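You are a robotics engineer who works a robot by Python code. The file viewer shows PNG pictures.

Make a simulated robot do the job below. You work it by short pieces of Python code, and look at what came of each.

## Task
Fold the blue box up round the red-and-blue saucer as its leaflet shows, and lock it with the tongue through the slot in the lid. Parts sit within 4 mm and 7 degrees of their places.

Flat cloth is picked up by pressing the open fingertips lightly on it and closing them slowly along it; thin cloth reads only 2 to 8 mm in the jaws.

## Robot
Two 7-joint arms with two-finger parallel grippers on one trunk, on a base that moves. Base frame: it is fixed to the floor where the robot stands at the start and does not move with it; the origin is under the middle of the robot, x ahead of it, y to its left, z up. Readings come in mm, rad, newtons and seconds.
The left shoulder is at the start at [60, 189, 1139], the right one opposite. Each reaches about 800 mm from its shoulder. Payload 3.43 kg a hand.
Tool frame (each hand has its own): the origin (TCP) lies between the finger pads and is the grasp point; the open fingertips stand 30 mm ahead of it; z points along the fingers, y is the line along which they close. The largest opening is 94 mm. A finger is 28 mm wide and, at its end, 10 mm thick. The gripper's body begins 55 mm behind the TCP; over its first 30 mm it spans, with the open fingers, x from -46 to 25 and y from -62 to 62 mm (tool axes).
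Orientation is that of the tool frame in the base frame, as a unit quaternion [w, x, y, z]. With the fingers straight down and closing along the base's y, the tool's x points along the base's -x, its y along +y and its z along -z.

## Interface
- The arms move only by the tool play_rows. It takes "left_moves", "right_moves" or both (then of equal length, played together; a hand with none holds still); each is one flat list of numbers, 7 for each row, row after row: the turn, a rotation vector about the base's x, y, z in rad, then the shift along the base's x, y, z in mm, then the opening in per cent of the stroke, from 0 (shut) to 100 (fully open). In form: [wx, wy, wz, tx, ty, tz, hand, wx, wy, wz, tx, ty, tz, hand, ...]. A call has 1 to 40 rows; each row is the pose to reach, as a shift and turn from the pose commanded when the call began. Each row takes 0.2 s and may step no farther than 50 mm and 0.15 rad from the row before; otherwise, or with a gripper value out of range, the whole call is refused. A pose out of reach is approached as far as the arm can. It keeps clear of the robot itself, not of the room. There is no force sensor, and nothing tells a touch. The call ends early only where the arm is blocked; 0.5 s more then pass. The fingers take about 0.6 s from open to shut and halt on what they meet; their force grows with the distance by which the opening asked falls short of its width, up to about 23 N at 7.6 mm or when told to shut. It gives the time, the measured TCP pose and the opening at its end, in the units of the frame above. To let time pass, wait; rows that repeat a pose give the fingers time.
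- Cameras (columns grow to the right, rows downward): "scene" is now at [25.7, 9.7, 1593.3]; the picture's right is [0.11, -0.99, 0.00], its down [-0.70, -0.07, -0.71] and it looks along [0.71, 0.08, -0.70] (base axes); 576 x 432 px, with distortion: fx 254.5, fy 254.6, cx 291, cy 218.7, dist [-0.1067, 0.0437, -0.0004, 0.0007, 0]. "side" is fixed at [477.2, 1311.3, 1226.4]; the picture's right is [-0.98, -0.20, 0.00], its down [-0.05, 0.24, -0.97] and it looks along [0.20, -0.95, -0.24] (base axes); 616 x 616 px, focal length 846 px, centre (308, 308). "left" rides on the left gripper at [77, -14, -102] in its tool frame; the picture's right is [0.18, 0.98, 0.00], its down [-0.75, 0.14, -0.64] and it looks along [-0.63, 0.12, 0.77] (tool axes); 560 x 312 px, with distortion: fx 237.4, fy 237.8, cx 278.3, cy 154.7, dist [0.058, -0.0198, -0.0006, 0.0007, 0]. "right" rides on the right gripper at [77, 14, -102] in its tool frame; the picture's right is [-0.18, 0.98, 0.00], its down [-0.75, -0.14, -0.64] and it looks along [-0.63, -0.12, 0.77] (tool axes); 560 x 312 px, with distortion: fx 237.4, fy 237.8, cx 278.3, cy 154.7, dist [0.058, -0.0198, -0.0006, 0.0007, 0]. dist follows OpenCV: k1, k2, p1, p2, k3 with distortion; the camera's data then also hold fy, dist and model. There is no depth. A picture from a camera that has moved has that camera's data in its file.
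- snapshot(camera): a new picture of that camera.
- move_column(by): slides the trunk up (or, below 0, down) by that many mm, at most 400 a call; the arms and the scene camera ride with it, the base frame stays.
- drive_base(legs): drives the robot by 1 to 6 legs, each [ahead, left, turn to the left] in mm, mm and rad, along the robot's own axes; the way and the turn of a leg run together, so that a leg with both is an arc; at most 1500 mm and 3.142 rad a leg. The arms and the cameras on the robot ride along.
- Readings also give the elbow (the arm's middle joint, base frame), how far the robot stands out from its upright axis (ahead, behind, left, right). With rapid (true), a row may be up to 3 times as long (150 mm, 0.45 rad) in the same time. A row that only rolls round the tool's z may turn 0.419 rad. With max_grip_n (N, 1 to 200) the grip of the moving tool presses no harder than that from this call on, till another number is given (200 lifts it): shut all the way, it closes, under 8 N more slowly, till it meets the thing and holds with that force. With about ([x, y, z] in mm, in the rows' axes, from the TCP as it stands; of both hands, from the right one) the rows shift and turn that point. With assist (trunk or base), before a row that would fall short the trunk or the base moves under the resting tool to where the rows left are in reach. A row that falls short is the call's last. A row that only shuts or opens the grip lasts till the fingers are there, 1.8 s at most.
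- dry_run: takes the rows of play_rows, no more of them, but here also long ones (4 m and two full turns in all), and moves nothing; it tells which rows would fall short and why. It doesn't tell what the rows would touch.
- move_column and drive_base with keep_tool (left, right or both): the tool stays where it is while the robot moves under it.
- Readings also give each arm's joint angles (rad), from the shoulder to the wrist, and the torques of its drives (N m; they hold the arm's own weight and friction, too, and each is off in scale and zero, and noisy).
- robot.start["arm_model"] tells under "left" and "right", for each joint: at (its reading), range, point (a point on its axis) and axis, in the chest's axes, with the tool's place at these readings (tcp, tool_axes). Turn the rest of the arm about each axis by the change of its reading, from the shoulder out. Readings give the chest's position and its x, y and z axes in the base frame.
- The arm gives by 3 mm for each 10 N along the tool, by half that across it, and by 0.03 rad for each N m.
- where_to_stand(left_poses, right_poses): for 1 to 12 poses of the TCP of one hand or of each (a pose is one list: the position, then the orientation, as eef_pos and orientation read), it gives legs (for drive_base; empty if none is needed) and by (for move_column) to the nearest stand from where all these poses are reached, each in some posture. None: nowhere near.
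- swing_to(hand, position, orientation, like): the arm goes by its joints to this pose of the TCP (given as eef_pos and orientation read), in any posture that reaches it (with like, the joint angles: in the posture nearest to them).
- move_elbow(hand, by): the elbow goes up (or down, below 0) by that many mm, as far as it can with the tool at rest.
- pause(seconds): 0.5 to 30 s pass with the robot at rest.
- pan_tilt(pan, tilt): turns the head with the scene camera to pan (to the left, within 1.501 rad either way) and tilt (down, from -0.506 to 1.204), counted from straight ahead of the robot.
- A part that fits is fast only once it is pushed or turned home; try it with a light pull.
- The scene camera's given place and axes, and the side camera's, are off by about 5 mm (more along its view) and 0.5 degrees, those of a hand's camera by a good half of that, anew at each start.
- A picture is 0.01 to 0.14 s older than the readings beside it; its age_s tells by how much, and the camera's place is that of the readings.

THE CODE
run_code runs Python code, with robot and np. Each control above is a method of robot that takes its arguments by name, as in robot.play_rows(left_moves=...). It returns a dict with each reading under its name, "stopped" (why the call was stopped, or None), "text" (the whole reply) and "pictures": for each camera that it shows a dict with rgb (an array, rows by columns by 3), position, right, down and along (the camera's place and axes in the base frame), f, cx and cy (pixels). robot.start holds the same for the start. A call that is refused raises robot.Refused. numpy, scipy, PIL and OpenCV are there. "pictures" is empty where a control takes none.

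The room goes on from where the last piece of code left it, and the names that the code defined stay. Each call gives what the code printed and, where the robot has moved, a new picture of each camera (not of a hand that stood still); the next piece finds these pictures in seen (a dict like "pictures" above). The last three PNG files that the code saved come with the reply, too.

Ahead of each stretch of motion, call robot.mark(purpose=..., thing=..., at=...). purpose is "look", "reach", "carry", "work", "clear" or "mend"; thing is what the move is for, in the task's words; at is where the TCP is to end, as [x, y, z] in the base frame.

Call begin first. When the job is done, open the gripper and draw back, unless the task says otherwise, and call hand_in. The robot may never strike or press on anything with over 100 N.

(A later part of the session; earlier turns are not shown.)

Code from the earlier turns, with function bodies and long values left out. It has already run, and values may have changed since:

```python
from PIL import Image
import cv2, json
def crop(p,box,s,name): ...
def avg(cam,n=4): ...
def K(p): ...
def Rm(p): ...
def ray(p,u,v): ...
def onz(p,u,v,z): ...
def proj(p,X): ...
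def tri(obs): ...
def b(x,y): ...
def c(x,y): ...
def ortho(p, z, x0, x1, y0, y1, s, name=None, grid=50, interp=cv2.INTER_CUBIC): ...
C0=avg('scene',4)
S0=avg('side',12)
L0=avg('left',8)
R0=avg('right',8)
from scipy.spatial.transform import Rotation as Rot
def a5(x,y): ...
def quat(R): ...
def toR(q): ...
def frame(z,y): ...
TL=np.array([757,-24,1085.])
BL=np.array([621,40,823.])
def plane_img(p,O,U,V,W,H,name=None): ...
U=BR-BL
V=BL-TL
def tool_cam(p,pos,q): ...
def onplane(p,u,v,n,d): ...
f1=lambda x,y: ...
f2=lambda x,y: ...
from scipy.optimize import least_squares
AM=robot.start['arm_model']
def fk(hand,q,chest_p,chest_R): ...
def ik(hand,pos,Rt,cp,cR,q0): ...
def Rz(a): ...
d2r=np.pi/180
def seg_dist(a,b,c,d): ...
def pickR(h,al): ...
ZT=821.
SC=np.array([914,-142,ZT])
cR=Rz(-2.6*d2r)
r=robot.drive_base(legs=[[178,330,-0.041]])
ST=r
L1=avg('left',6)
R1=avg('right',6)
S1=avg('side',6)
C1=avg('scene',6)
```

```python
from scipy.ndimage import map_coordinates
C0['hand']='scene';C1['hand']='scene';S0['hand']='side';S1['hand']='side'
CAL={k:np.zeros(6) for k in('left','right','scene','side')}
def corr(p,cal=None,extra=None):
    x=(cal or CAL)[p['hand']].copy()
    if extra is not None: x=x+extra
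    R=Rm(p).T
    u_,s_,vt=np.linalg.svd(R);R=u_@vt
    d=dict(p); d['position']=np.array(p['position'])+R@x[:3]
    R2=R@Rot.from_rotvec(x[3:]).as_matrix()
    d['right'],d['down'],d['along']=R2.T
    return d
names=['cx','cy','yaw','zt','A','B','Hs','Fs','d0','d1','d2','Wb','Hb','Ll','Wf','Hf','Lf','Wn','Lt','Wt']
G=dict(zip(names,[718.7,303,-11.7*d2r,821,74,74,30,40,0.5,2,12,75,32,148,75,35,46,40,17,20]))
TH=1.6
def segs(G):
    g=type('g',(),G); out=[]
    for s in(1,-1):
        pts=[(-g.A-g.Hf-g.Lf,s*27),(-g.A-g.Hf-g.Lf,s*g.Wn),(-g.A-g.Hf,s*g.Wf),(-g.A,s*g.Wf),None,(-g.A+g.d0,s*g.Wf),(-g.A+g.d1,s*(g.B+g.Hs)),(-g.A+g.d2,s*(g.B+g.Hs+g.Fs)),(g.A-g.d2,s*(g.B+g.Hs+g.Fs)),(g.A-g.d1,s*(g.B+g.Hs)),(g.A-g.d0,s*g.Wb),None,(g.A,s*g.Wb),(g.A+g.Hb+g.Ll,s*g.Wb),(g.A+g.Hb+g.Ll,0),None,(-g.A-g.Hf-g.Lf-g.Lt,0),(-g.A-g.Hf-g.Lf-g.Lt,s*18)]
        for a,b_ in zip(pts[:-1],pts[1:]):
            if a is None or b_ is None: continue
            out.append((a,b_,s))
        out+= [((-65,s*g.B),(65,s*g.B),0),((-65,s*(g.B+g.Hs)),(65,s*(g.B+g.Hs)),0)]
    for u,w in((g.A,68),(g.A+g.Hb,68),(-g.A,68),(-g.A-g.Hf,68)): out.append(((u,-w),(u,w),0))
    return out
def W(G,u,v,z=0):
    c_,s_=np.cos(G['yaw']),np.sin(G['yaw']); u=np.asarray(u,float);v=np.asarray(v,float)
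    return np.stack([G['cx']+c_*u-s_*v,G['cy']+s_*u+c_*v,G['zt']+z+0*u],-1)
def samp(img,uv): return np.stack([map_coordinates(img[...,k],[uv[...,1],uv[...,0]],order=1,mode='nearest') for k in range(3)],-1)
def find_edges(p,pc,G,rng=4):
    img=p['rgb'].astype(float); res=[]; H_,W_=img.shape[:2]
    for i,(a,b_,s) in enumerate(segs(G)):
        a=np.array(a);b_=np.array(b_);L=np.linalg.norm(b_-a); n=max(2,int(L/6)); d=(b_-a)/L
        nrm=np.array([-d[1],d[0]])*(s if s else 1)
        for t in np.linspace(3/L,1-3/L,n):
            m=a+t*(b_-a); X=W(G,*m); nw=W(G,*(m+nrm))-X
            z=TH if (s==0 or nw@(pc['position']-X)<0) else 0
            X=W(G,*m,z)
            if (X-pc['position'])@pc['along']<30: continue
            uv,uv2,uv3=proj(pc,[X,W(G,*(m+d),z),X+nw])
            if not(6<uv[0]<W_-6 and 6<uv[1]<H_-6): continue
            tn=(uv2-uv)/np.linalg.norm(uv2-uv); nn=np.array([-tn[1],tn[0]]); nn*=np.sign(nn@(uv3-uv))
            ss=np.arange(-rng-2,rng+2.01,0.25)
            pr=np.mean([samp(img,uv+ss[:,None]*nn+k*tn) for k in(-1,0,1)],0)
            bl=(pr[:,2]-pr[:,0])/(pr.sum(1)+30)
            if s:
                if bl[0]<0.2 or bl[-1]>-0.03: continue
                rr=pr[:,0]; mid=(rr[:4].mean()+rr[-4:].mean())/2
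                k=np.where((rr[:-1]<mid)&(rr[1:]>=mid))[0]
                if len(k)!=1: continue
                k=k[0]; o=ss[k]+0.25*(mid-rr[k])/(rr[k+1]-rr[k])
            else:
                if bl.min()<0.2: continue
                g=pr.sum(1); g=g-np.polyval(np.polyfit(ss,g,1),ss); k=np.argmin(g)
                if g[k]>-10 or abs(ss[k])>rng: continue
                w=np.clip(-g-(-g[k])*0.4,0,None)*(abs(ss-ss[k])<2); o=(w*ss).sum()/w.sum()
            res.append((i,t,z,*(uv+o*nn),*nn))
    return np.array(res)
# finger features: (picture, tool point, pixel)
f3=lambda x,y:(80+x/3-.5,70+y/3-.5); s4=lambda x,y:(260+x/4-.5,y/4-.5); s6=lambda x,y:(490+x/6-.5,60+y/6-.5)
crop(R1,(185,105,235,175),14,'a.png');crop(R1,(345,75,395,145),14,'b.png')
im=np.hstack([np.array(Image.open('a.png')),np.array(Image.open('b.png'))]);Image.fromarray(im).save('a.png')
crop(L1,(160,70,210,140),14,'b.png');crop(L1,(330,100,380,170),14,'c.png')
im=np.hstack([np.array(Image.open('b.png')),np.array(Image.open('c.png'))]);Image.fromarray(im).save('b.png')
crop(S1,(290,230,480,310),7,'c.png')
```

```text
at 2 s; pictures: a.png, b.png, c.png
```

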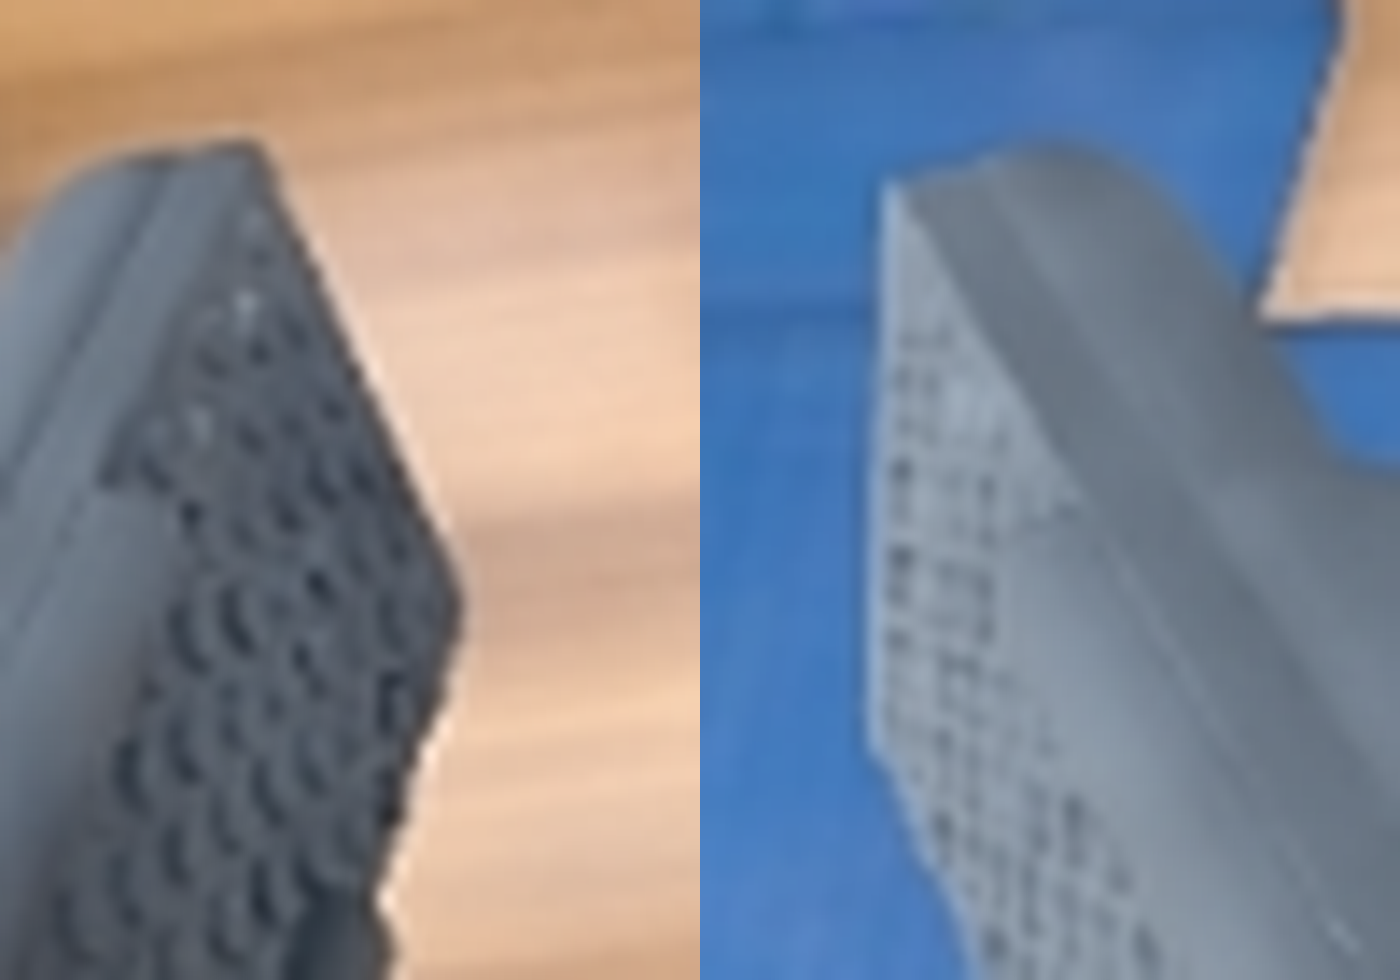

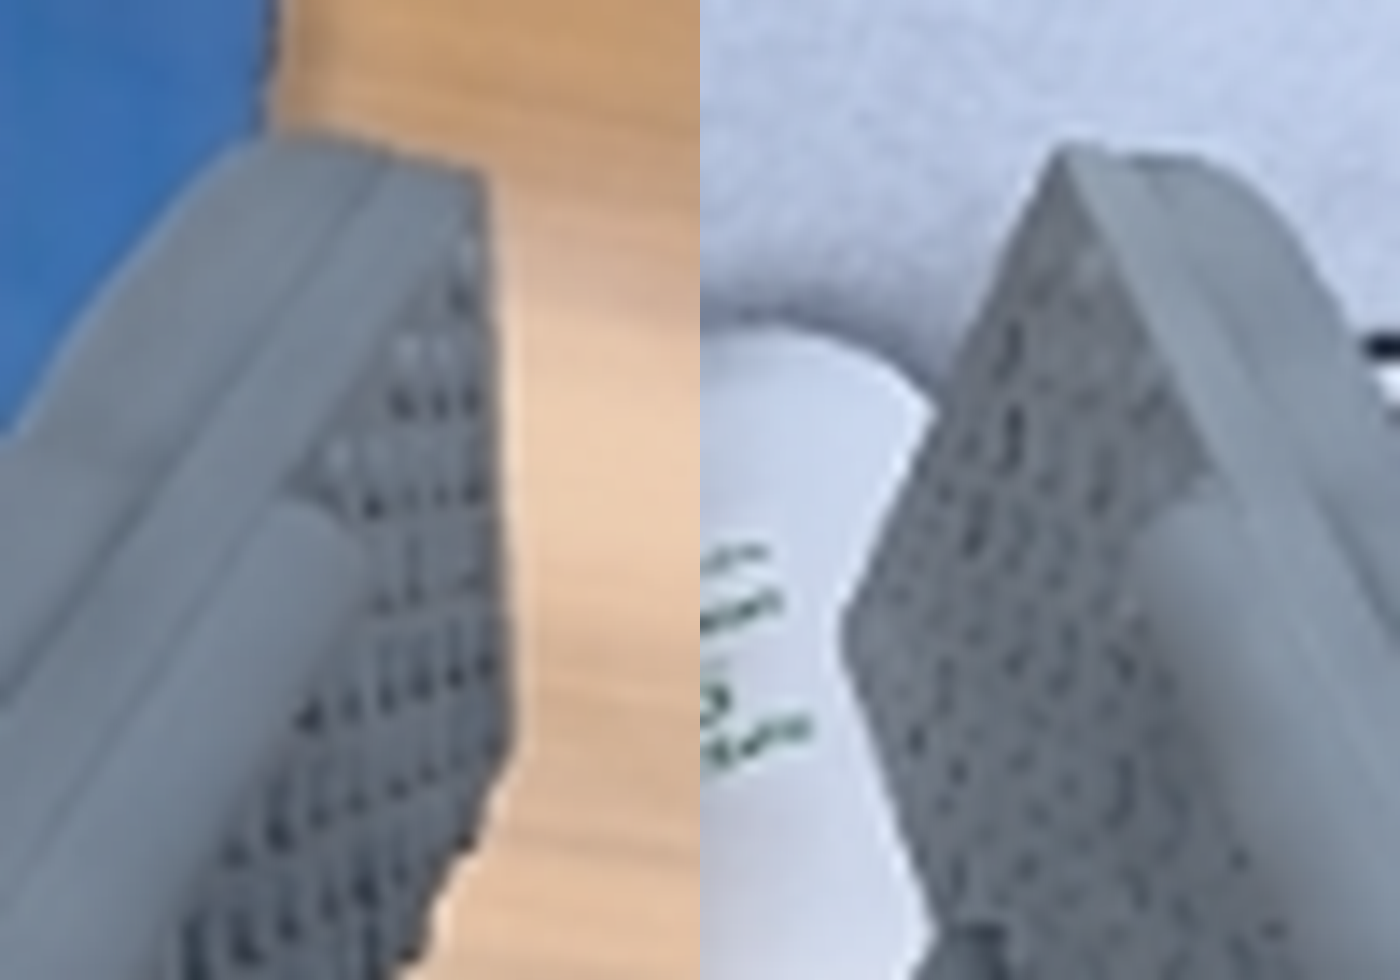

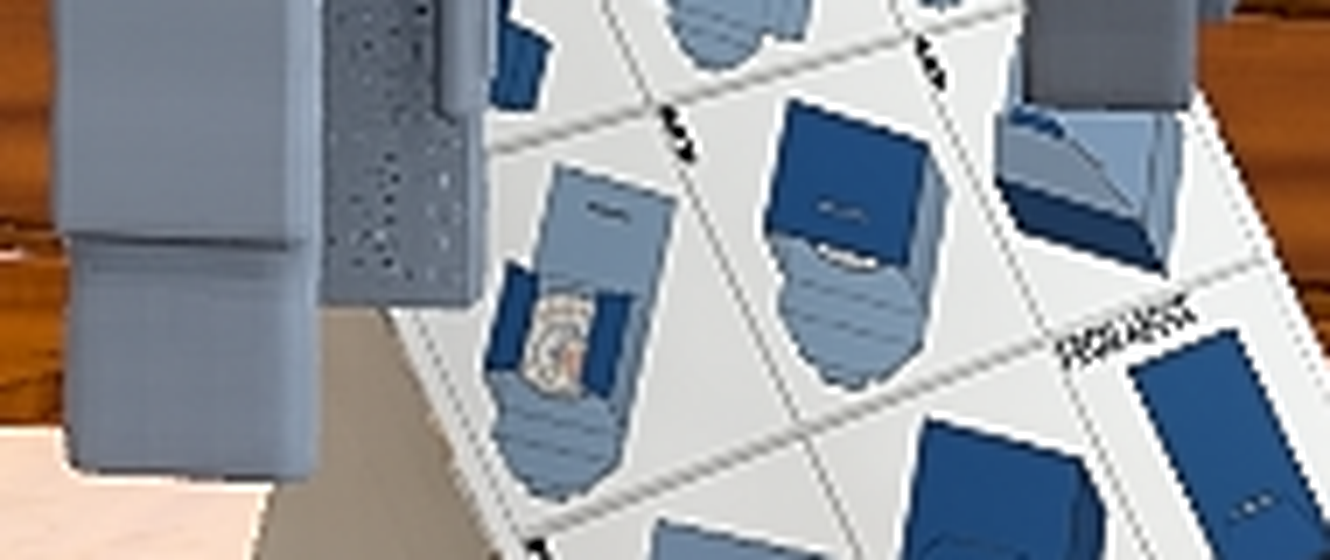

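```python
q14=lambda x0,y0,x,y:(x0+x/14-.5,y0+y/14-.5)
FT={'right':[((1,-1),q14(185,105,258,142)),((-1,-1),q14(185,105,466,605)),((1,1),q14(345,75,185,182)),((-1,1),q14(345,75,168,748))],
    'left':[((1,-1),q14(160,70,487,175)),((-1,-1),q14(160,70,518,742)),((1,1),q14(330,100,362,143)),((-1,1),q14(330,100,140,632))]}
SCR={'left':[f1(458,748),f1(849,785),f2(525,773),f2(838,812)],'right':[f3(175,521),f3(346,498),f3(805,447),f3(1020,427)]}
# mean given mount in tool axes
MOUNT={}
for h,ps in(('left',[L0,L1]),('right',[R0,R1])):
    ts=[tool_cam(p,p['tcp'],quat(p['Rt'])) for p in ps]
    m=dict(ts[0]); m['position']=np.mean([t['position'] for t in ts],0)
    for k in('right','down','along'): m[k]=np.mean([t[k] for t in ts],0)
    MOUNT[h]=m
s7=lambda x,y:(290+x/7-.5,230+y/7-.5)
SIDEF=[(L1,(14,-47,30),s7(473,303)),(L1,(-14,53,30),s7(70,470)),(R1,(-14,53,30),s7(1025,104)),(R1,(14,53,30),s7(1183,107)),(L0,(-14,53,30),s6(245,1106)),(R0,(-14,53,30),s6(495,930)),(R0,(14,53,30),s6(607,932))]
PICS=[L0,L1,R0,R1,C0,C1,S0]
EX=[np.zeros(6) for p in PICS]
AUX=np.array([14,47.5,30,-70,38,22.])
def unpack(x):
    G=dict(zip(names,x[:20])); cal={k:x[20+6*i:26+6*i] for i,k in enumerate(('left','right','scene','side'))}
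    return G,cal,x[44:50],x[50:].reshape(-1,6)
def resid(x,E,G0v,detail=False):
    G,cal,aux,ex=unpack(x); S=segs(G); out=[]
    A_=np.array([s[0] for s in S],float);B_=np.array([s[1] for s in S],float)
    for p,e,xx in zip(PICS,E,ex):
        pc=corr(p,cal,xx)
        if len(e):
            i=e[:,0].astype(int); m=A_[i]+e[:,1:2]*(B_[i]-A_[i])
            uv=proj(pc,W(G,m[:,0],m[:,1],e[:,2])); out.append(((uv-e[:,3:5])*e[:,5:7]).sum(1)/0.6)
        out.append(xx/np.array([.5,.5,.5,.0015,.0015,.0015])/(0.1 if p['hand']=='side' else 1))
    for h in('left','right'):
        mc=corr(MOUNT[h],cal)
        for (sx,sy),uv in FT[h]: out.append((proj(mc,[sx*aux[0],sy*aux[1],aux[2]])[0]-uv)/0.4)
        for yy,uv in zip((-aux[4],-aux[5],aux[5],aux[4]),SCR[h]): out.append((proj(mc,[26,yy,aux[3]])[0]-uv)/1.0)
    pc=corr(S0,cal)
    for p,X,uv in SIDEF: out.append((proj(pc,p['tcp']+p['Rt']@np.array(X))[0]-uv)/1.0)
    for k,v in cal.items(): out.append(v/(np.array([2,2,2,.004,.004,.004])*(1 if k in('left','right') else 2)))
    out.append((aux-AUX)/np.array([.3,.7,.4,20,20,20])); out.append((x[:20]-G0v)/20)
    return out if detail else np.concatenate(out)
G0v=np.array([G[n] for n in names])
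x=np.r_[G0v,np.zeros(24),AUX,np.zeros(6*len(PICS))]
for it,rng in enumerate((7,5,3,2.5,2)):
    G,CAL,aux,ex=unpack(x)
    E=[find_edges(p,corr(p,CAL,xx),G,rng) for p,xx in zip(PICS,ex)]
    s=least_squares(resid,x,args=(E,G0v),loss='soft_l1',x_scale='jac',max_nfev=25); x=s.x
    print([len(e) for e in E],round(s.cost,1))
G,CAL,aux,ex=unpack(x)
print({k:round(float(v),3 if k=='yaw' else 1) for k,v in G.items()});print({k:np.r_[v[:3],v[3:]/d2r].round(2) for k,v in CAL.items()},aux.round(1))
J=s.jac;cov=np.linalg.inv(J.T@J);print('sd',np.sqrt(np.diag(cov))[:20].round(2))
for o in resid(x,E,G0v,True): print(len(o),np.round(np.sqrt((o**2).mean()),1),end='; ')
```

```text
[207, 165, 134, 237, 230, 192, 241] 799.9
[216, 167, 147, 243, 202, 205, 321] 157.9
[220, 167, 159, 247, 231, 244, 337] 116.1
[223, 170, 159, 244, 250, 241, 338] 107.3
[224, 170, 162, 243, 260, 241, 339] 103.6
{'cx': 716.0, 'cy': 301.9, 'yaw': -0.2, 'zt': 820.8, 'A': 74.9, 'B': 74.6, 'Hs': 30.1, 'Fs': 40.0, 'd0': 1.5, 'd1': 1.9, 'd2': 13.9, 'Wb': 74.9, 'Hb': 32.3, 'Ll': 145.9, 'Wf': 74.8, 'Hf': 35.1, 'Lf': 44.0, 'Wn': 39.7, 'Lt': 15.0, 'Wt': 20.0}
{'left': array([ 4.17, -0.58,  2.54, -0.03, -0.29,  0.03]), 'right': array([-2.74, -2.53, -3.13,  0.01, -0.05,  0.14]), 'scene': array([-3.98,  1.69, -5.57, -0.25, -0.23,  0.14]), 'side': array([-0.87,  0.72,  8.41,  0.18, -0.32,  0.  ])} [ 13.7  47.8  30.  -65.1  38.3  21. ]
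sd [ 0.81  0.54  0.    0.73  0.21  0.15  0.17  0.2   0.38  0.25  0.33  0.21
  0.26  0.6   0.2   0.2   0.32  0.4   0.35 20.  ]
224 0.4; 6 0.4; 170 0.4; 6 0.5; 162 0.3; 6 0.8; 243 0.4; 6 0.6; 260 0.2; 6 0.2; 241 0.2; 6 0.2; 339 0.3; 6 0.1; 2 0.4; 2 0.4; 2 0.8; 2 0.5; 2 0.7; 2 0.4; 2 0.5; 2 0.4; 2 0.0; 2 0.8; 2 0.5; 2 2.6; 2 0.9; 2 0.4; 2 0.4; 2 0.4; 2 1.0; 2 0.2; 2 0.1; 2 0.9; 2 1.5; 2 1.0; 2 0.4; 6 1.1; 6 1.0; 6 0.8; 6 0.9; 6 0.5; 20 0.1;
at 2 s; pictures: none, as the robot has not moved
```

```python
ZT=G['zt']; G00=dict(G)
def boxview(p,G,z,u0,u1,v0,v1,s,name=None,grid=10,lab=True):
    us=np.arange(u1,u0,-1/s); vs=np.arange(v1,v0,-1/s); Vv,Uu=np.meshgrid(vs,us)
    pts=W(G,Uu.ravel(),Vv.ravel(),z); uv=proj(p,pts).astype(np.float32)
    uv[(pts-np.array(p['position']))@np.array(p['along'])<=0]=-100
    im=np.ascontiguousarray(cv2.remap(p['rgb'],uv[:,0].reshape(Uu.shape),uv[:,1].reshape(Uu.shape),cv2.INTER_CUBIC))
    if grid:
        for u in np.arange(np.ceil(u0/grid)*grid,u1,grid):
            r_=int(round((u1-u)*s)); cv2.putText(im,str(int(u)),(2,r_+4),0,0.4,(255,0,0),1)
            for v in np.arange(np.ceil(v0/grid)*grid,v1,grid): cv2.drawMarker(im,(int(round((v1-v)*s)),r_),(255,255,0),cv2.MARKER_CROSS,3,1)
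        for v in np.arange(np.ceil(v0/grid)*grid,v1,grid): cv2.putText(im,str(int(v)),(int(round((v1-v)*s))-10,12),0,0.4,(255,0,0),1)
    if name: Image.fromarray(im).save(name)
    return im
Sc=corr(S0)
i1=boxview(Sc,G,TH,190,260,-50,50,8); i2=boxview(corr(R1,CAL,EX[3] if False else ex[3]),G,TH,-180,-130,-50,50,8); i3=boxview(Sc,G,TH,-180,-130,-50,50,8)
Image.fromarray(np.vstack([i1,i2,i3])).save('a.png')
for h in (15,17,20): print(h,onz(Sc,190+559/12-.5,295+256/12-.5,ZT+h))
C0c=corr(C0,CAL,ex[4]);C1c=corr(C1,CAL,ex[5])
print('TL',tri([(Sc,*a5(85,155)),(C0c,*c(695,225))]))
print('BL',tri([(Sc,*a5(478,1022)),(C0c,*c(608,528))]))
print('TR',onplane(Sc,*a5(690,65),np.cross(U,V),np.cross(U,V)@BL))
print('foot back',onz(Sc,*b(725,194),ZT),'gusset',onz(Sc,*b(838,156),ZT+2),onz(Sc,*b(1035,192),ZT+2))
```

```text
15 [ 925.0889552  -156.65020447  835.7889359 ]
17 [ 922.79226656 -149.12063563  837.7889359 ]
20 [ 919.3472336  -137.82628237  840.7889359 ]
TL (array([ 760.77175519,  -18.21926612, 1083.34785577]), [array([0.5, 0.7]), array([ 0. , -0.4])])
BL (array([623.93558587,  40.63095373, 823.09788359]), [array([-0.1, -0.1]), array([-0. ,  0.1])])
TR [ 598.4247357  -406.68021653 1084.13978429]
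foot back [800.82576495 -38.38829973 820.7889359 ] gusset [ 759.13867145 -109.76874836  822.7889359 ] [653.2930194  -65.35187444 822.7889359 ]
at 2 s; pictures: a.png
```

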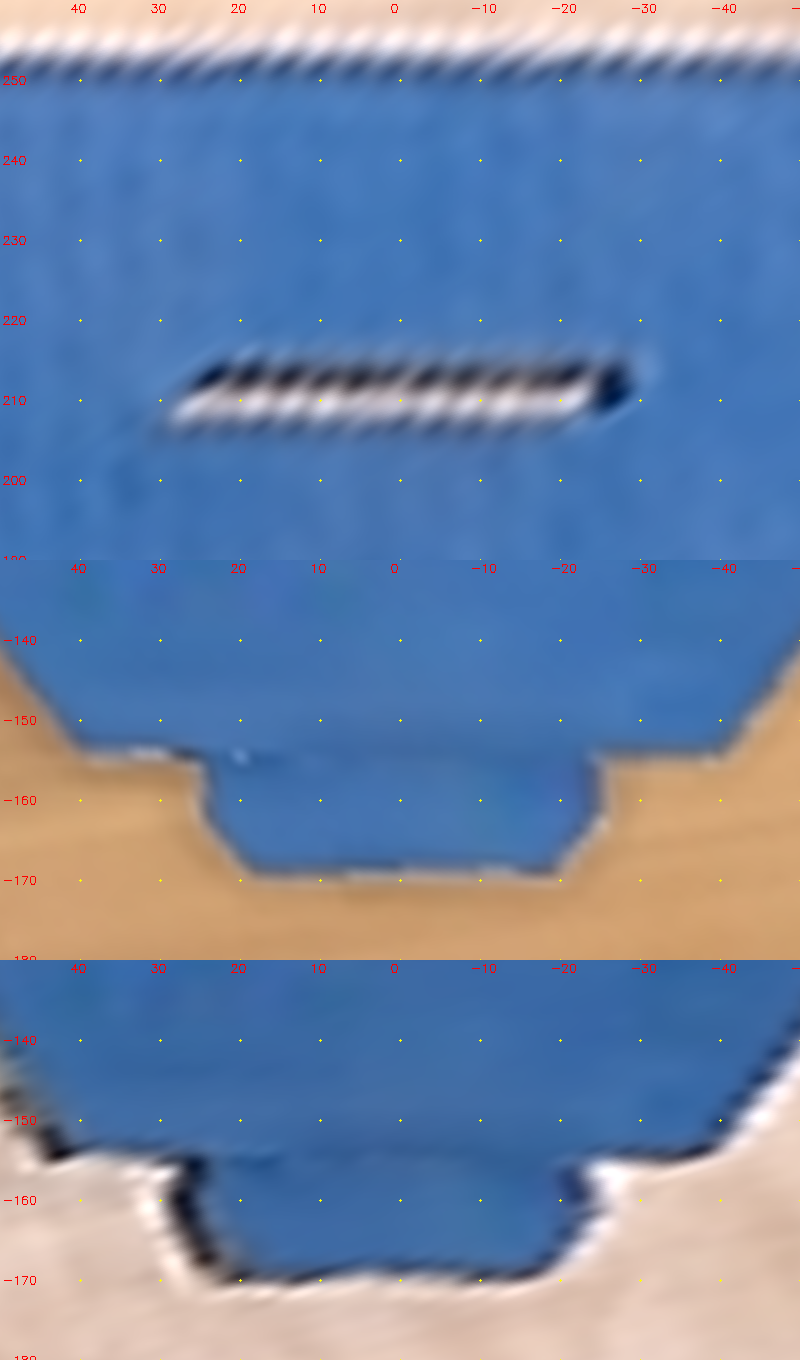

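```python
from scipy.interpolate import PchipInterpolator, CubicSpline
from scipy.spatial.transform import RotationSpline, Slerp
CMD={}
def meas(h,s=None):
    s=s or ST; return np.array(s[h+'_eef_pos'],float),toR(s[h+'_orientation']),s[h+'_gripper_width']
def sync(h):
    p,R,w=meas(h); CMD[h]=(p,R,w if h not in CMD else CMD[h][2])
sync('left');sync('right'); CMD['left']=(*CMD['left'][:2],94.);CMD['right']=(*CMD['right'][:2],94.)
def ang(A,B): return np.linalg.norm(Rot.from_matrix(A@B.T).as_rotvec())
def path(wps,v=35,w=0.11,n=None,ease=0.25,T=None):
    # wps: list of (pos,R,opening mm); first is the start
    P_=np.array([a[0] for a in wps],float);Rs=Rot.from_matrix([a[1] for a in wps]);O=np.array([a[2] for a in wps],float)
    if T is None: T=[max(np.linalg.norm(P_[i+1]-P_[i])/v,ang(wps[i+1][1],wps[i][1])/w,0.3) for i in range(len(wps)-1)]
    t=np.r_[0,np.cumsum(T)]
    if n is None: n=int(np.ceil(t[-1]/(1-ease*0.7)))
    s=np.arange(1,n+1)/n
    if ease>0:
        g=np.linspace(0,1,401); vel=np.minimum(1,0.3+0.7*np.minimum(g,1-g)/ease); cum=np.r_[0,np.cumsum((vel[1:]+vel[:-1])/2)]; s=np.interp(s,g,cum/cum[-1])
    tt=s*t[-1]
    if len(wps)>2:
        pp=PchipInterpolator(t,P_)(tt); rv=(Rs*Rs[0].inv()).as_rotvec()
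        rr=(Rot.from_rotvec(PchipInterpolator(t,rv)(tt))*Rs[0]).as_matrix() if np.linalg.norm(rv,axis=1).max()<2.9 else RotationSpline(t,Rs)(tt).as_matrix()
    else:
        pp=P_[0]+s[:,None]*(P_[1]-P_[0]); rr=Slerp(t,Rs)(np.clip(tt,0,t[-1])).as_matrix()
    return [(pp[i],rr[i],float(np.interp(tt[i],t,O))) for i in range(n)]
def rows(h,pa):
    p0,R0,_=CMD[h]; out=[]
    for p,R,o in pa: out+=[*Rot.from_matrix(R@R0.T).as_rotvec(),*(p-p0),float(np.clip(o/94*100,0,100))]
    return [float(a) for a in out]
def pad(L,R):
    if L and R:
        n=max(len(L),len(R)); L=L+[L[-1]]*(n-len(L)); R=R+[R[-1]]*(n-len(R))
    return L,R
def dry(L=None,R=None):
    L,R=pad(L,R); kw={}
    if L: kw['left_moves']=rows('left',L[:40])
    if R: kw['right_moves']=rows('right',R[:40])
    return robot.dry_run(**kw)['text']
def play(L=None,R=None,**k):
    global ST
    L,R=pad(L,R); n=len(L or R)
    for i in range(0,n,40):
        kw=dict(k)
        if L: kw['left_moves']=rows('left',L[i:i+40])
        if R: kw['right_moves']=rows('right',R[i:i+40])
        ST=robot.play_rows(**kw)
        for h,pa in(('left',L),('right',R)):
            if pa: CMD[h]=pa[i:i+40][-1]
        if ST['stopped']: print('STOPPED',ST['text']); break
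    for h,pa in(('left',L),('right',R)):
        if pa:
            p,Rr,w=meas(h); print(h,'t',ST['time'],'pos',p,'err',(p-CMD[h][0]).round(1),'rot err deg',(Rot.from_matrix(Rr@CMD[h][1].T).as_rotvec()/d2r).round(2),'w',w,'q',ST[h+'_joint angles'],'tau',ST[h+'_joint torques'])
    return ST
def chest():
    ax=np.array(ST['chest axes'],float); return np.array(ST['chest position'],float),ax
cp,ax=chest()
for M_ in(ax,ax.T): print((fk('right',ST['right_joint angles'],cp,M_)[0]-meas('right')[0]).round(1),(fk('left',ST['left_joint angles'],cp,M_)[0]-meas('left')[0]).round(1))
TL=np.array([760,-18,1084.]);BL=np.array([624,41,823.]);TR=np.array([598,-407,1084.]);U=TR-TL;V=BL-TL
LEAF=np.array([TL+a*U+b_*V for a in np.linspace(0,1,60) for b_ in np.linspace(0,1,50)]+[np.array([759,-110,823])*(1-a-b_)+np.array([590,-40,823])*a+np.array([710,-90,1050])*b_ for a in np.linspace(0,1,20) for b_ in np.linspace(0,1-a,20)])
from scipy.spatial import cKDTree
LT=cKDTree(LEAF)
def spheres(h,p,R,o,pts=None):
    sg=1 if h=='right' else -1
    S=[((88,16*sg,-118),22),((55,10*sg,-130),12),((60,10*sg,-150),8),((0,0,-130),38),((0,0,-165),42),((0,0,-205),52),((-32,0,-85),22)]
    S+=[((0,y,z),30) for y in(-28,0,28) for z in(-80,-95)]
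    S+=[((0,s*(o/2+6),z),15) for s in(1,-1) for z in(15,-10,-40)]
    out=[(p+R@np.array(c_,float),r_) for c_,r_ in S]
    if pts is not None:
        out+=[(pts[5]+(pts[4]-pts[5])*a,42) for a in np.linspace(0.2,1,6)]+[(pts[3],65),(pts[4],55)]
    return out
def track(h,pa,q=None,verbose=True):
    cp,ax=chest(); q=np.array(q if q is not None else ST[h+'_joint angles']); res=[]
    for p,R,o in pa:
        q,e=ik(h,p,R,cp,CHR(ax),q); pts=fk(h,q,cp,CHR(ax))[2]; S=spheres(h,p,R,o,pts)
        cl=[LT.query(c_)[0]-r_ for c_,r_ in S]
        res.append((q.copy(),e,min(cl),int(np.argmin(cl)),S))
    if verbose:
        for i in list(range(0,len(res),max(1,len(res)//8)))+[len(res)-1]: print(i,res[i][0].round(2),'err %.1f leaf %.0f (%d)'%res[i][1:4])
        print('min leaf',round(min(r_[2] for r_ in res)),'max err',round(max(r_[1] for r_ in res),1))
    return res
```

```text
[ 4.  24.7 -0.4] [-21.6  28.9   0.1]
[-1.1  0.9 -0.8] [-1.5 -0.3  0.7]
at 2 s; pictures: none, as the robot has not moved
```

```python
CHR=lambda ax: ax.T
def pickN(h,al):
    R=pickR(h,al); return R@np.diag([-1,-1,1.])
SC=np.array([923,-149,ZT]); hh=-57
def grasp_pose(SC,h,al,rt=55,zt=11):
    R=pickN(h,al); tip=SC-rt*np.array([np.cos(h*d2r),np.sin(h*d2r),0])+[0,0,zt]; return tip-30*R[:,2],R
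pg,Rg=grasp_pose(SC,hh,31)
pre=pg+np.array([-16,58,35.])
wp=[CMD['right'],(np.array([720,190,1000.]),pickN(-35,58),60),(np.array([835,70,925.]),pickN(-52,38),40),(pre,pickN(hh,33),30)]
pa=path(wp,v=42)
print(len(pa),pre)
res=track('right',pa)
pb=path([pa[-1],(pg+[-10,17,2],Rg,24),(pg,Rg,24)],v=15)
res2=track('right',pb,q=res[-1][0])
print(dry(R=pa+pb))
```

```text
21 [863.03944993 -23.30668916 882.24007815]
0 [-0.4   0.07  0.17  2.05 -0.02  0.85  0.33] err 0.0 leaf 254 (16)
2 [-0.4   0.1   0.18  2.02 -0.08  0.81  0.17] err 0.0 leaf 238 (16)
4 [-0.4   0.15  0.19  1.98 -0.19  0.73 -0.  ] err 0.0 leaf 218 (16)
6 [-0.39  0.23  0.21  1.93 -0.34  0.64 -0.11] err 0.0 leaf 197 (16)
8 [-0.36  0.32  0.24  1.85 -0.56  0.56 -0.09] err 0.0 leaf 178 (16)
10 [-0.34  0.42  0.3   1.73 -0.82  0.52  0.05] err 0.0 leaf 162 (16)
12 [-0.31  0.55  0.35  1.55 -1.08  0.55  0.24] err 0.0 leaf 150 (16)
14 [-0.23  0.78  0.38  1.28 -1.31  0.67  0.48] err 0.0 leaf 116 (0)
16 [-0.14  1.03  0.33  1.03 -1.41  0.76  0.57] err 0.0 leaf 60 (0)
18 [-0.06  1.2   0.28  0.88 -1.45  0.78  0.55] err 0.0 leaf 27 (0)
20 [-0.01  1.3   0.23  0.79 -1.46  0.77  0.52] err 0.0 leaf 22 (0)
20 [-0.01  1.3   0.23  0.79 -1.46  0.77  0.52] err 0.0 leaf 22 (0)
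min leaf 22 max err 0.0
0 [ 0.    1.33  0.23  0.77 -1.48  0.77  0.53] err 0.0 leaf 25 (0)
1 [ 0.02  1.38  0.22  0.73 -1.51  0.76  0.54] err 0.0 leaf 33 (0)
2 [ 0.04  1.43  0.2   0.68 -1.52  0.75  0.53] err 0.0 leaf 42 (0)
3 [ 0.06  1.48  0.17  0.64 -1.52  0.74  0.5 ] err 0.0 leaf 45 (20)
4 [ 0.08  1.55  0.11  0.59 -1.48  0.73  0.43] err 0.0 leaf 35 (20)
5 [ 0.09  1.61  0.05  0.55 -1.44  0.72  0.37] err 0.0 leaf 30 (20)
5 [ 0.09  1.61  0.05  0.55 -1.44  0.72  0.37] err 0.0 leaf 30 (20)
min leaf 25 max err 0.0
every row is in reach
at 2 s; pictures: scene, side
```

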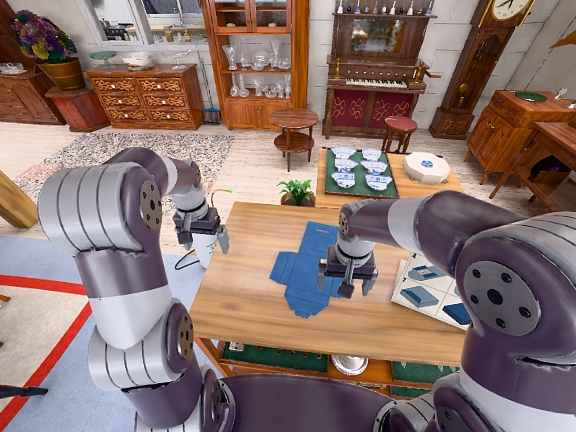

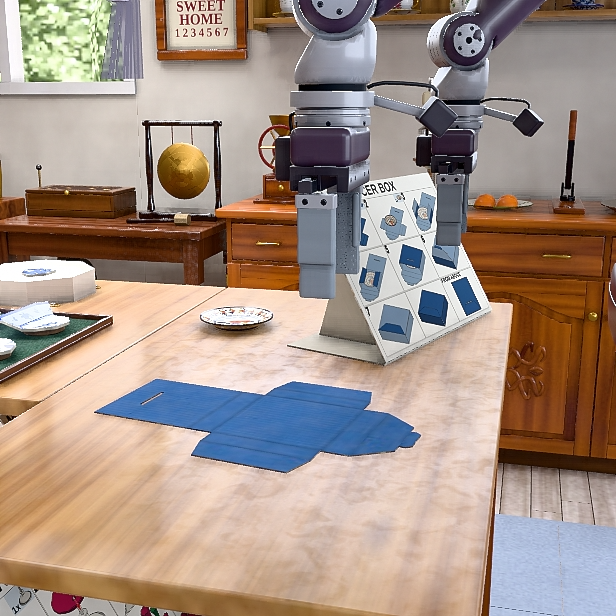

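```python
pre=np.array([874,-18,884.])
wp=[CMD['right'],(np.array([720,195,1000.]),pickN(-35,58),60),(np.array([842,78,925.]),pickN(-52,38),40),(pre,pickN(hh,33),28)]
pa=path(wp,v=42)
res=track('right',pa,verbose=False); print(min(r_[2] for r_ in res))
robot.mark(purpose="reach",thing="red-and-blue saucer",at=[880,-88,847])
play(R=pa)
def shot(h,n=5):
    p=avg(h,n); p['hand']=h
    if h in('left','right'):
        # fuse the camera's and the tool's readings
        p['tcp'],p['Rt'],p['w']=meas(h)
    return p
R2=shot('right');S2=shot('side');C2=shot('scene')
crop(R2,(120,0,440,200),4,'a.png');crop(S2,(160,150,400,360),5,'b.png')
```

```text
32.36706571134194
right t 7.6 pos [875.1 -16.7 883.9] err [ 1.1  1.3 -0.1] rot err deg [ 0.19 -0.02  0.23] w 28.4 q [-0.017, 1.339, 0.216, 0.712, -1.407, 0.777, 0.449] tau [0.1, -19.86, -10.17, -5.11, -0.59, 0.63, -0.05]
at 8 s; pictures: scene, right, side, a.png, b.png
```

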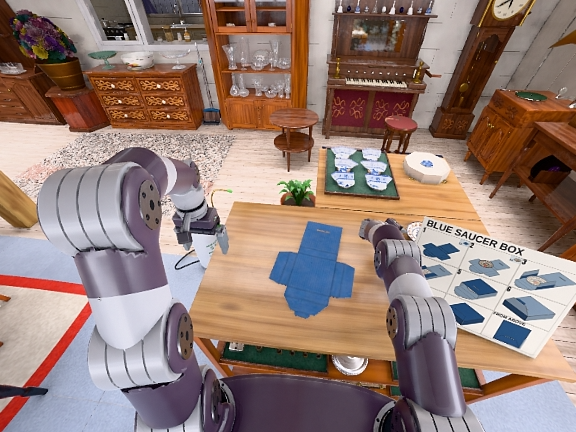

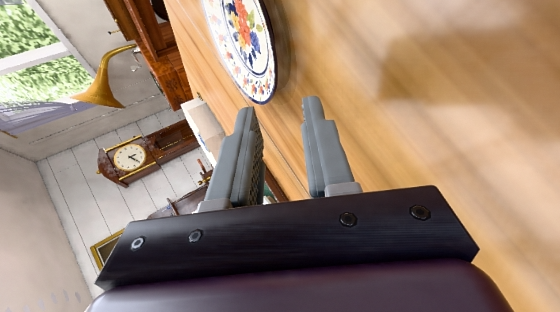

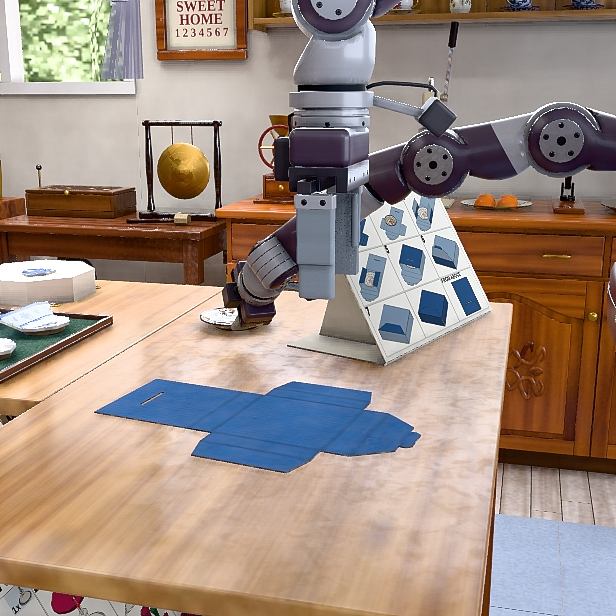

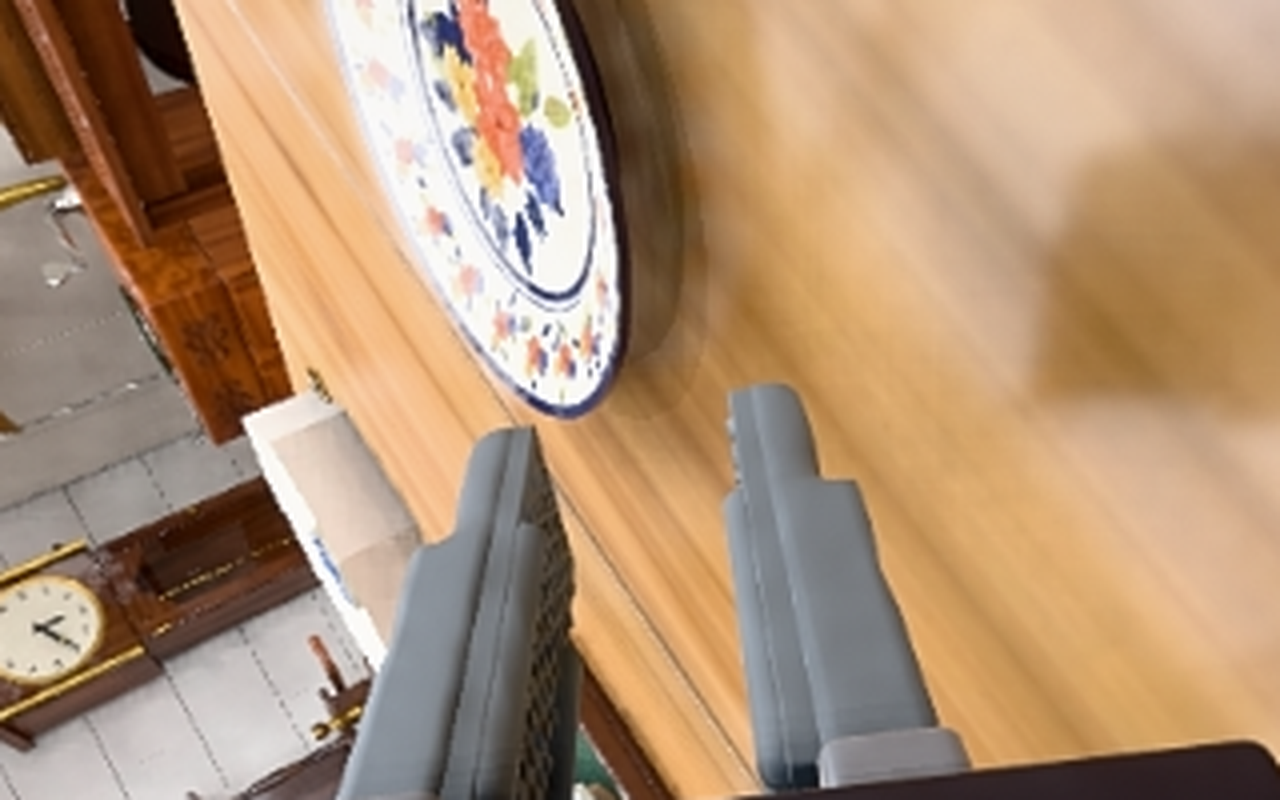

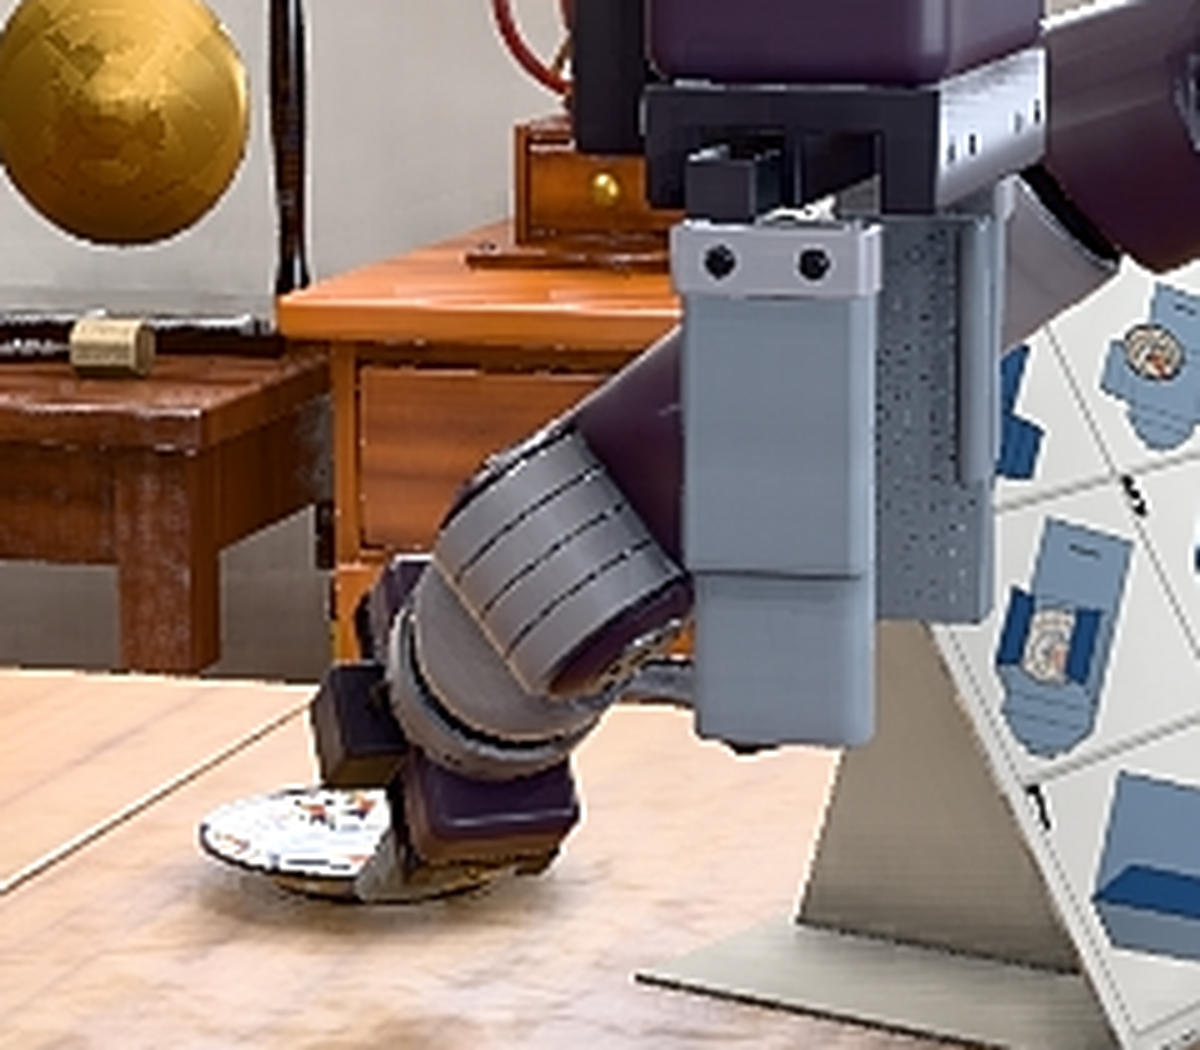

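```python
R2c=corr(R2)
im=R2['rgb'][0:120,190:310].astype(float)/255
im=cv2.resize((im**0.6*255).astype(np.uint8),None,fx=9,fy=9,interpolation=cv2.INTER_CUBIC);Image.fromarray(im).save('a.png')
g4=lambda x,y:(120+x/4-.5,y/4-.5); g12=lambda x,y:(190+x/12-.5,295+y/12-.5)
rimR=[g4(*a) for a in [(327,10),(345,80),(375,170),(415,265),(465,345),(520,400),(565,420),(600,405),(622,360),(631,290),(627,210),(610,120),(590,50)]]
rimS=[g12(*a) for a in [(118,256),(1000,256),(200,325),(400,363),(560,373),(750,358),(920,315),(450,146),(350,158),(830,160),(930,190)]]
def circ_res(p,pts,cx,cy,z,r):
    t=np.linspace(0,2*np.pi,1441); uv=proj(p,np.stack([cx+r*np.cos(t),cy+r*np.sin(t),z+0*t],1)); cen=uv.mean(0); out=[]
    for q in pts:
        d=np.linalg.norm(uv-q,axis=1);k=min(np.argmin(d),1439); tn=uv[k+1]-uv[k];tn/=np.linalg.norm(tn); out.append(tn[0]*(q[1]-uv[k][1])-tn[1]*(q[0]-uv[k][0]))
    return np.array(out)
s=least_squares(lambda x:np.r_[circ_res(R2c,rimR,*x),circ_res(Sc,rimS,*x)],[923,-149,838,67],diff_step=1e-4)
print(s.x,s.x[2]-ZT,s.fun.round(1)); SF=s.x
footR=[g4(*a) for a in [(640,360),(670,320),(686,250),(685,180),(668,100),(640,40)]]; footS=[g12(*a) for a in [(560,432),(400,415),(720,415),(320,388),(810,385)]]
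s=least_squares(lambda x:np.r_[circ_res(R2c,footR,SF[0],SF[1],*x),circ_res(Sc,footS,SF[0],SF[1],*x)],[822,42],diff_step=1e-4);print(s.x,s.fun.round(1))
wellR=[g4(*a) for a in [(412,20),(425,100),(455,190),(500,265),(555,302),(585,285),(594,230),(588,160)]]
s=least_squares(lambda x:circ_res(R2c,wellR,SF[0],SF[1],*x),[826,42],diff_step=1e-4);print(s.x,s.fun.round(1)); WZ=s.x[0]
GS=dict(cx=SF[0],cy=SF[1],yaw=0,zt=ZT)
boxview(R2c,GS,WZ-ZT-1,-70,70,-70,70,6,'b.png',grid=0);
```

```text
[ 922.14956938 -150.22682373  839.15512631   70.31482718] 18.366190408399007 [-0.5  0.1  0.8  1.8  1.7  0.7 -0.1 -1.1 -0.7  0.1  0.8  0.8  0.5 -1.1
 -1.2 -0.2  0.3  0.8  0.7  0.1 -0.1 -0.2 -0.5 -1.2]
[826.61681327  68.10698507] [-3.3  0.2  2.5  3.1  2.  -1.4 -0.8 -1.8 -1.3 -3.3 -2.7]
[829.11017844  42.54582619] [-1.8 -0.4  0.7  0.8  0.4  0.6 -0.3 -0.7]
at 8 s; pictures: a.png, b.png
```

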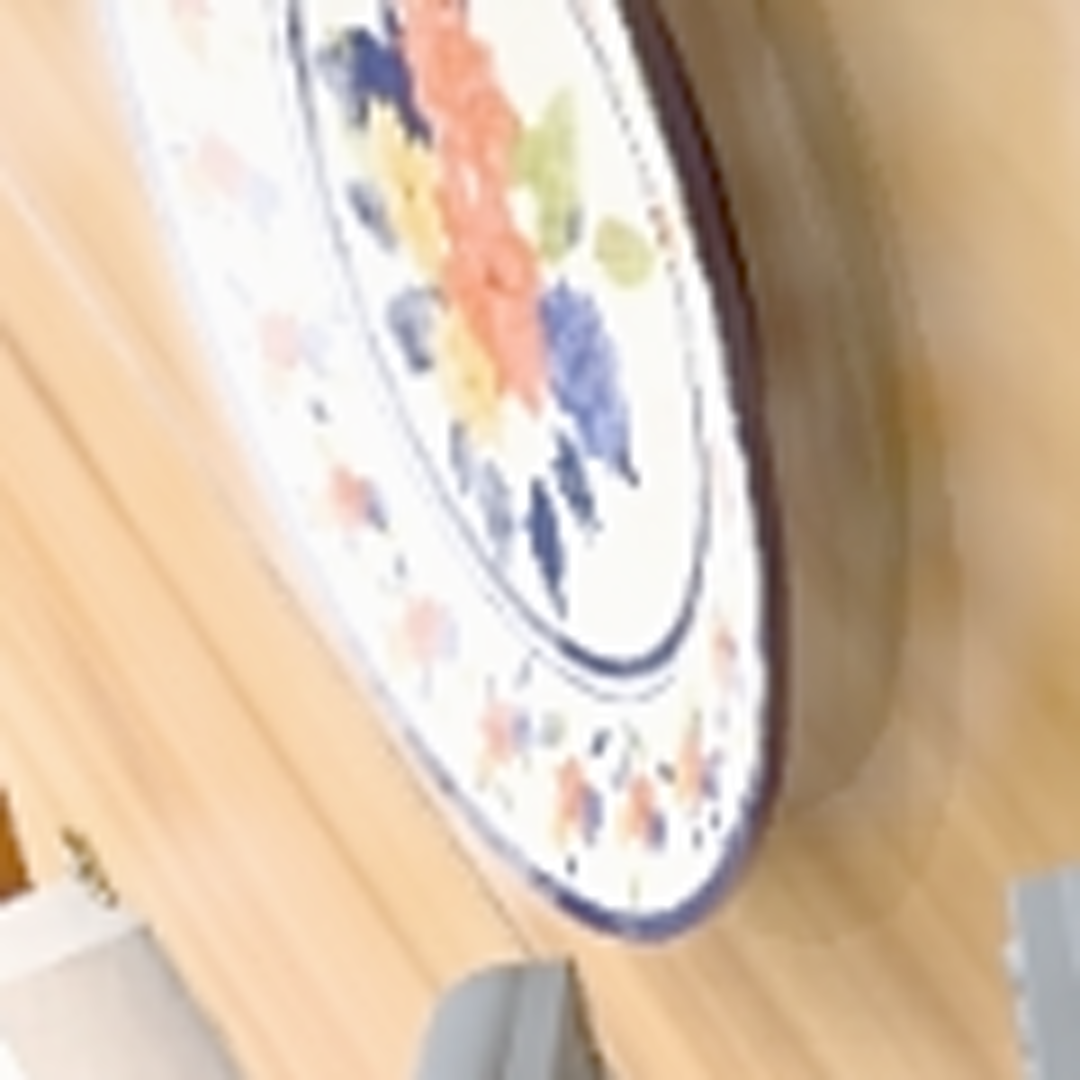

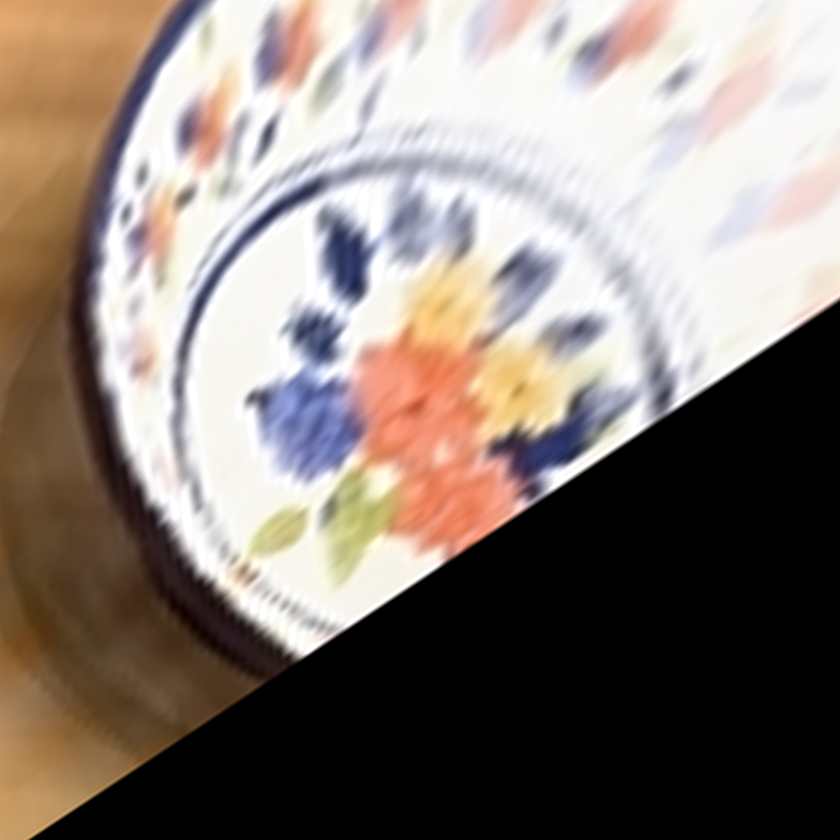

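```python
TL0=np.array([757,-24,1085.]);BL0=np.array([621,40,823.]);BR0=np.array([462,-345,823.]);U0=BR0-BL0;V0=BL0-TL0
big=plane_img(L0,TL0+0.3*V0-0.03*U0,U0*0.45,V0*0.72,int(416*.45*5),int(301*.72*5))
er=np.array([222,78])/150;eb=np.array([143,-114])/150;cen=np.array([347,391.])
us=np.arange(70,-70,-1/6);Vv,Uu=np.meshgrid(us,us)
mp=(cen+Uu[...,None]*eb-Vv[...,None]*er).astype(np.float32)
lf=cv2.remap(big,mp[...,0],mp[...,1],cv2.INTER_CUBIC)
lf=np.clip((lf.astype(float)-150)*2.2+150,0,255).astype(np.uint8)
real=boxview(R2c,GS,WZ-ZT-1,-70,70,-70,70,6,grid=0)
Image.fromarray(np.hstack([lf,cv2.GaussianBlur(real,(0,0),12)])).save('a.png')
# correlate colour over the well for each turn
def feat(im):
    f=im.astype(float); return np.dstack([f[...,0]-f[...,2],f[...,0]-f[...,1],f.mean(2)*0.7])
sm=lambda im:cv2.resize(im,(140,140),interpolation=cv2.INTER_AREA)
A_=feat(sm(lf)); rb=feat(sm(cv2.GaussianBlur(real,(0,0),14))); ok=(sm(cv2.erode((real.sum(2)>0).astype(np.uint8)*255,np.ones((40,40))))>250).astype(np.float32)
yy,xx=np.mgrid[:140,:140]; out=[]
for a in range(-180,180,3):
    best=-1
    for dx in range(-8,9,2):
        for dy in range(-8,9,2):
            M=cv2.getRotationMatrix2D((69.5,69.5),a,1);M[:,2]+=[dx,dy]
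            B_=cv2.warpAffine(rb,M,(140,140));m=(cv2.warpAffine(ok*(np.hypot(xx-69.5,yy-69.5)<38),M,(140,140))>.9)&(A_[...,0]>-90)&(xx<80)
            a1=A_[m]-A_[m].mean(0);b1=B_[m]-B_[m].mean(0);cc=(a1*b1).sum()/np.sqrt((a1**2).sum()*(b1**2).sum())
            if cc>best:best=cc;bd=(dx,dy)
    out.append((round(best,2),a,bd))
print(sorted(out)[::-1][:12])
```

```text
[(np.float64(0.86), -3, (-2, 0)), (np.float64(0.86), -6, (-2, 0)), (np.float64(0.85), -9, (-2, 2)), (np.float64(0.84), 0, (-2, 0)), (np.float64(0.84), -12, (-2, 2)), (np.float64(0.82), 3, (-2, 0)), (np.float64(0.81), -15, (-4, 2)), (np.float64(0.8), 6, (-2, 0)), (np.float64(0.79), -18, (-4, 2)), (np.float64(0.78), 9, (-2, 0)), (np.float64(0.77), 12, (-2, 0)), (np.float64(0.76), 15, (-2, 0))]
at 8 s; pictures: a.png
```

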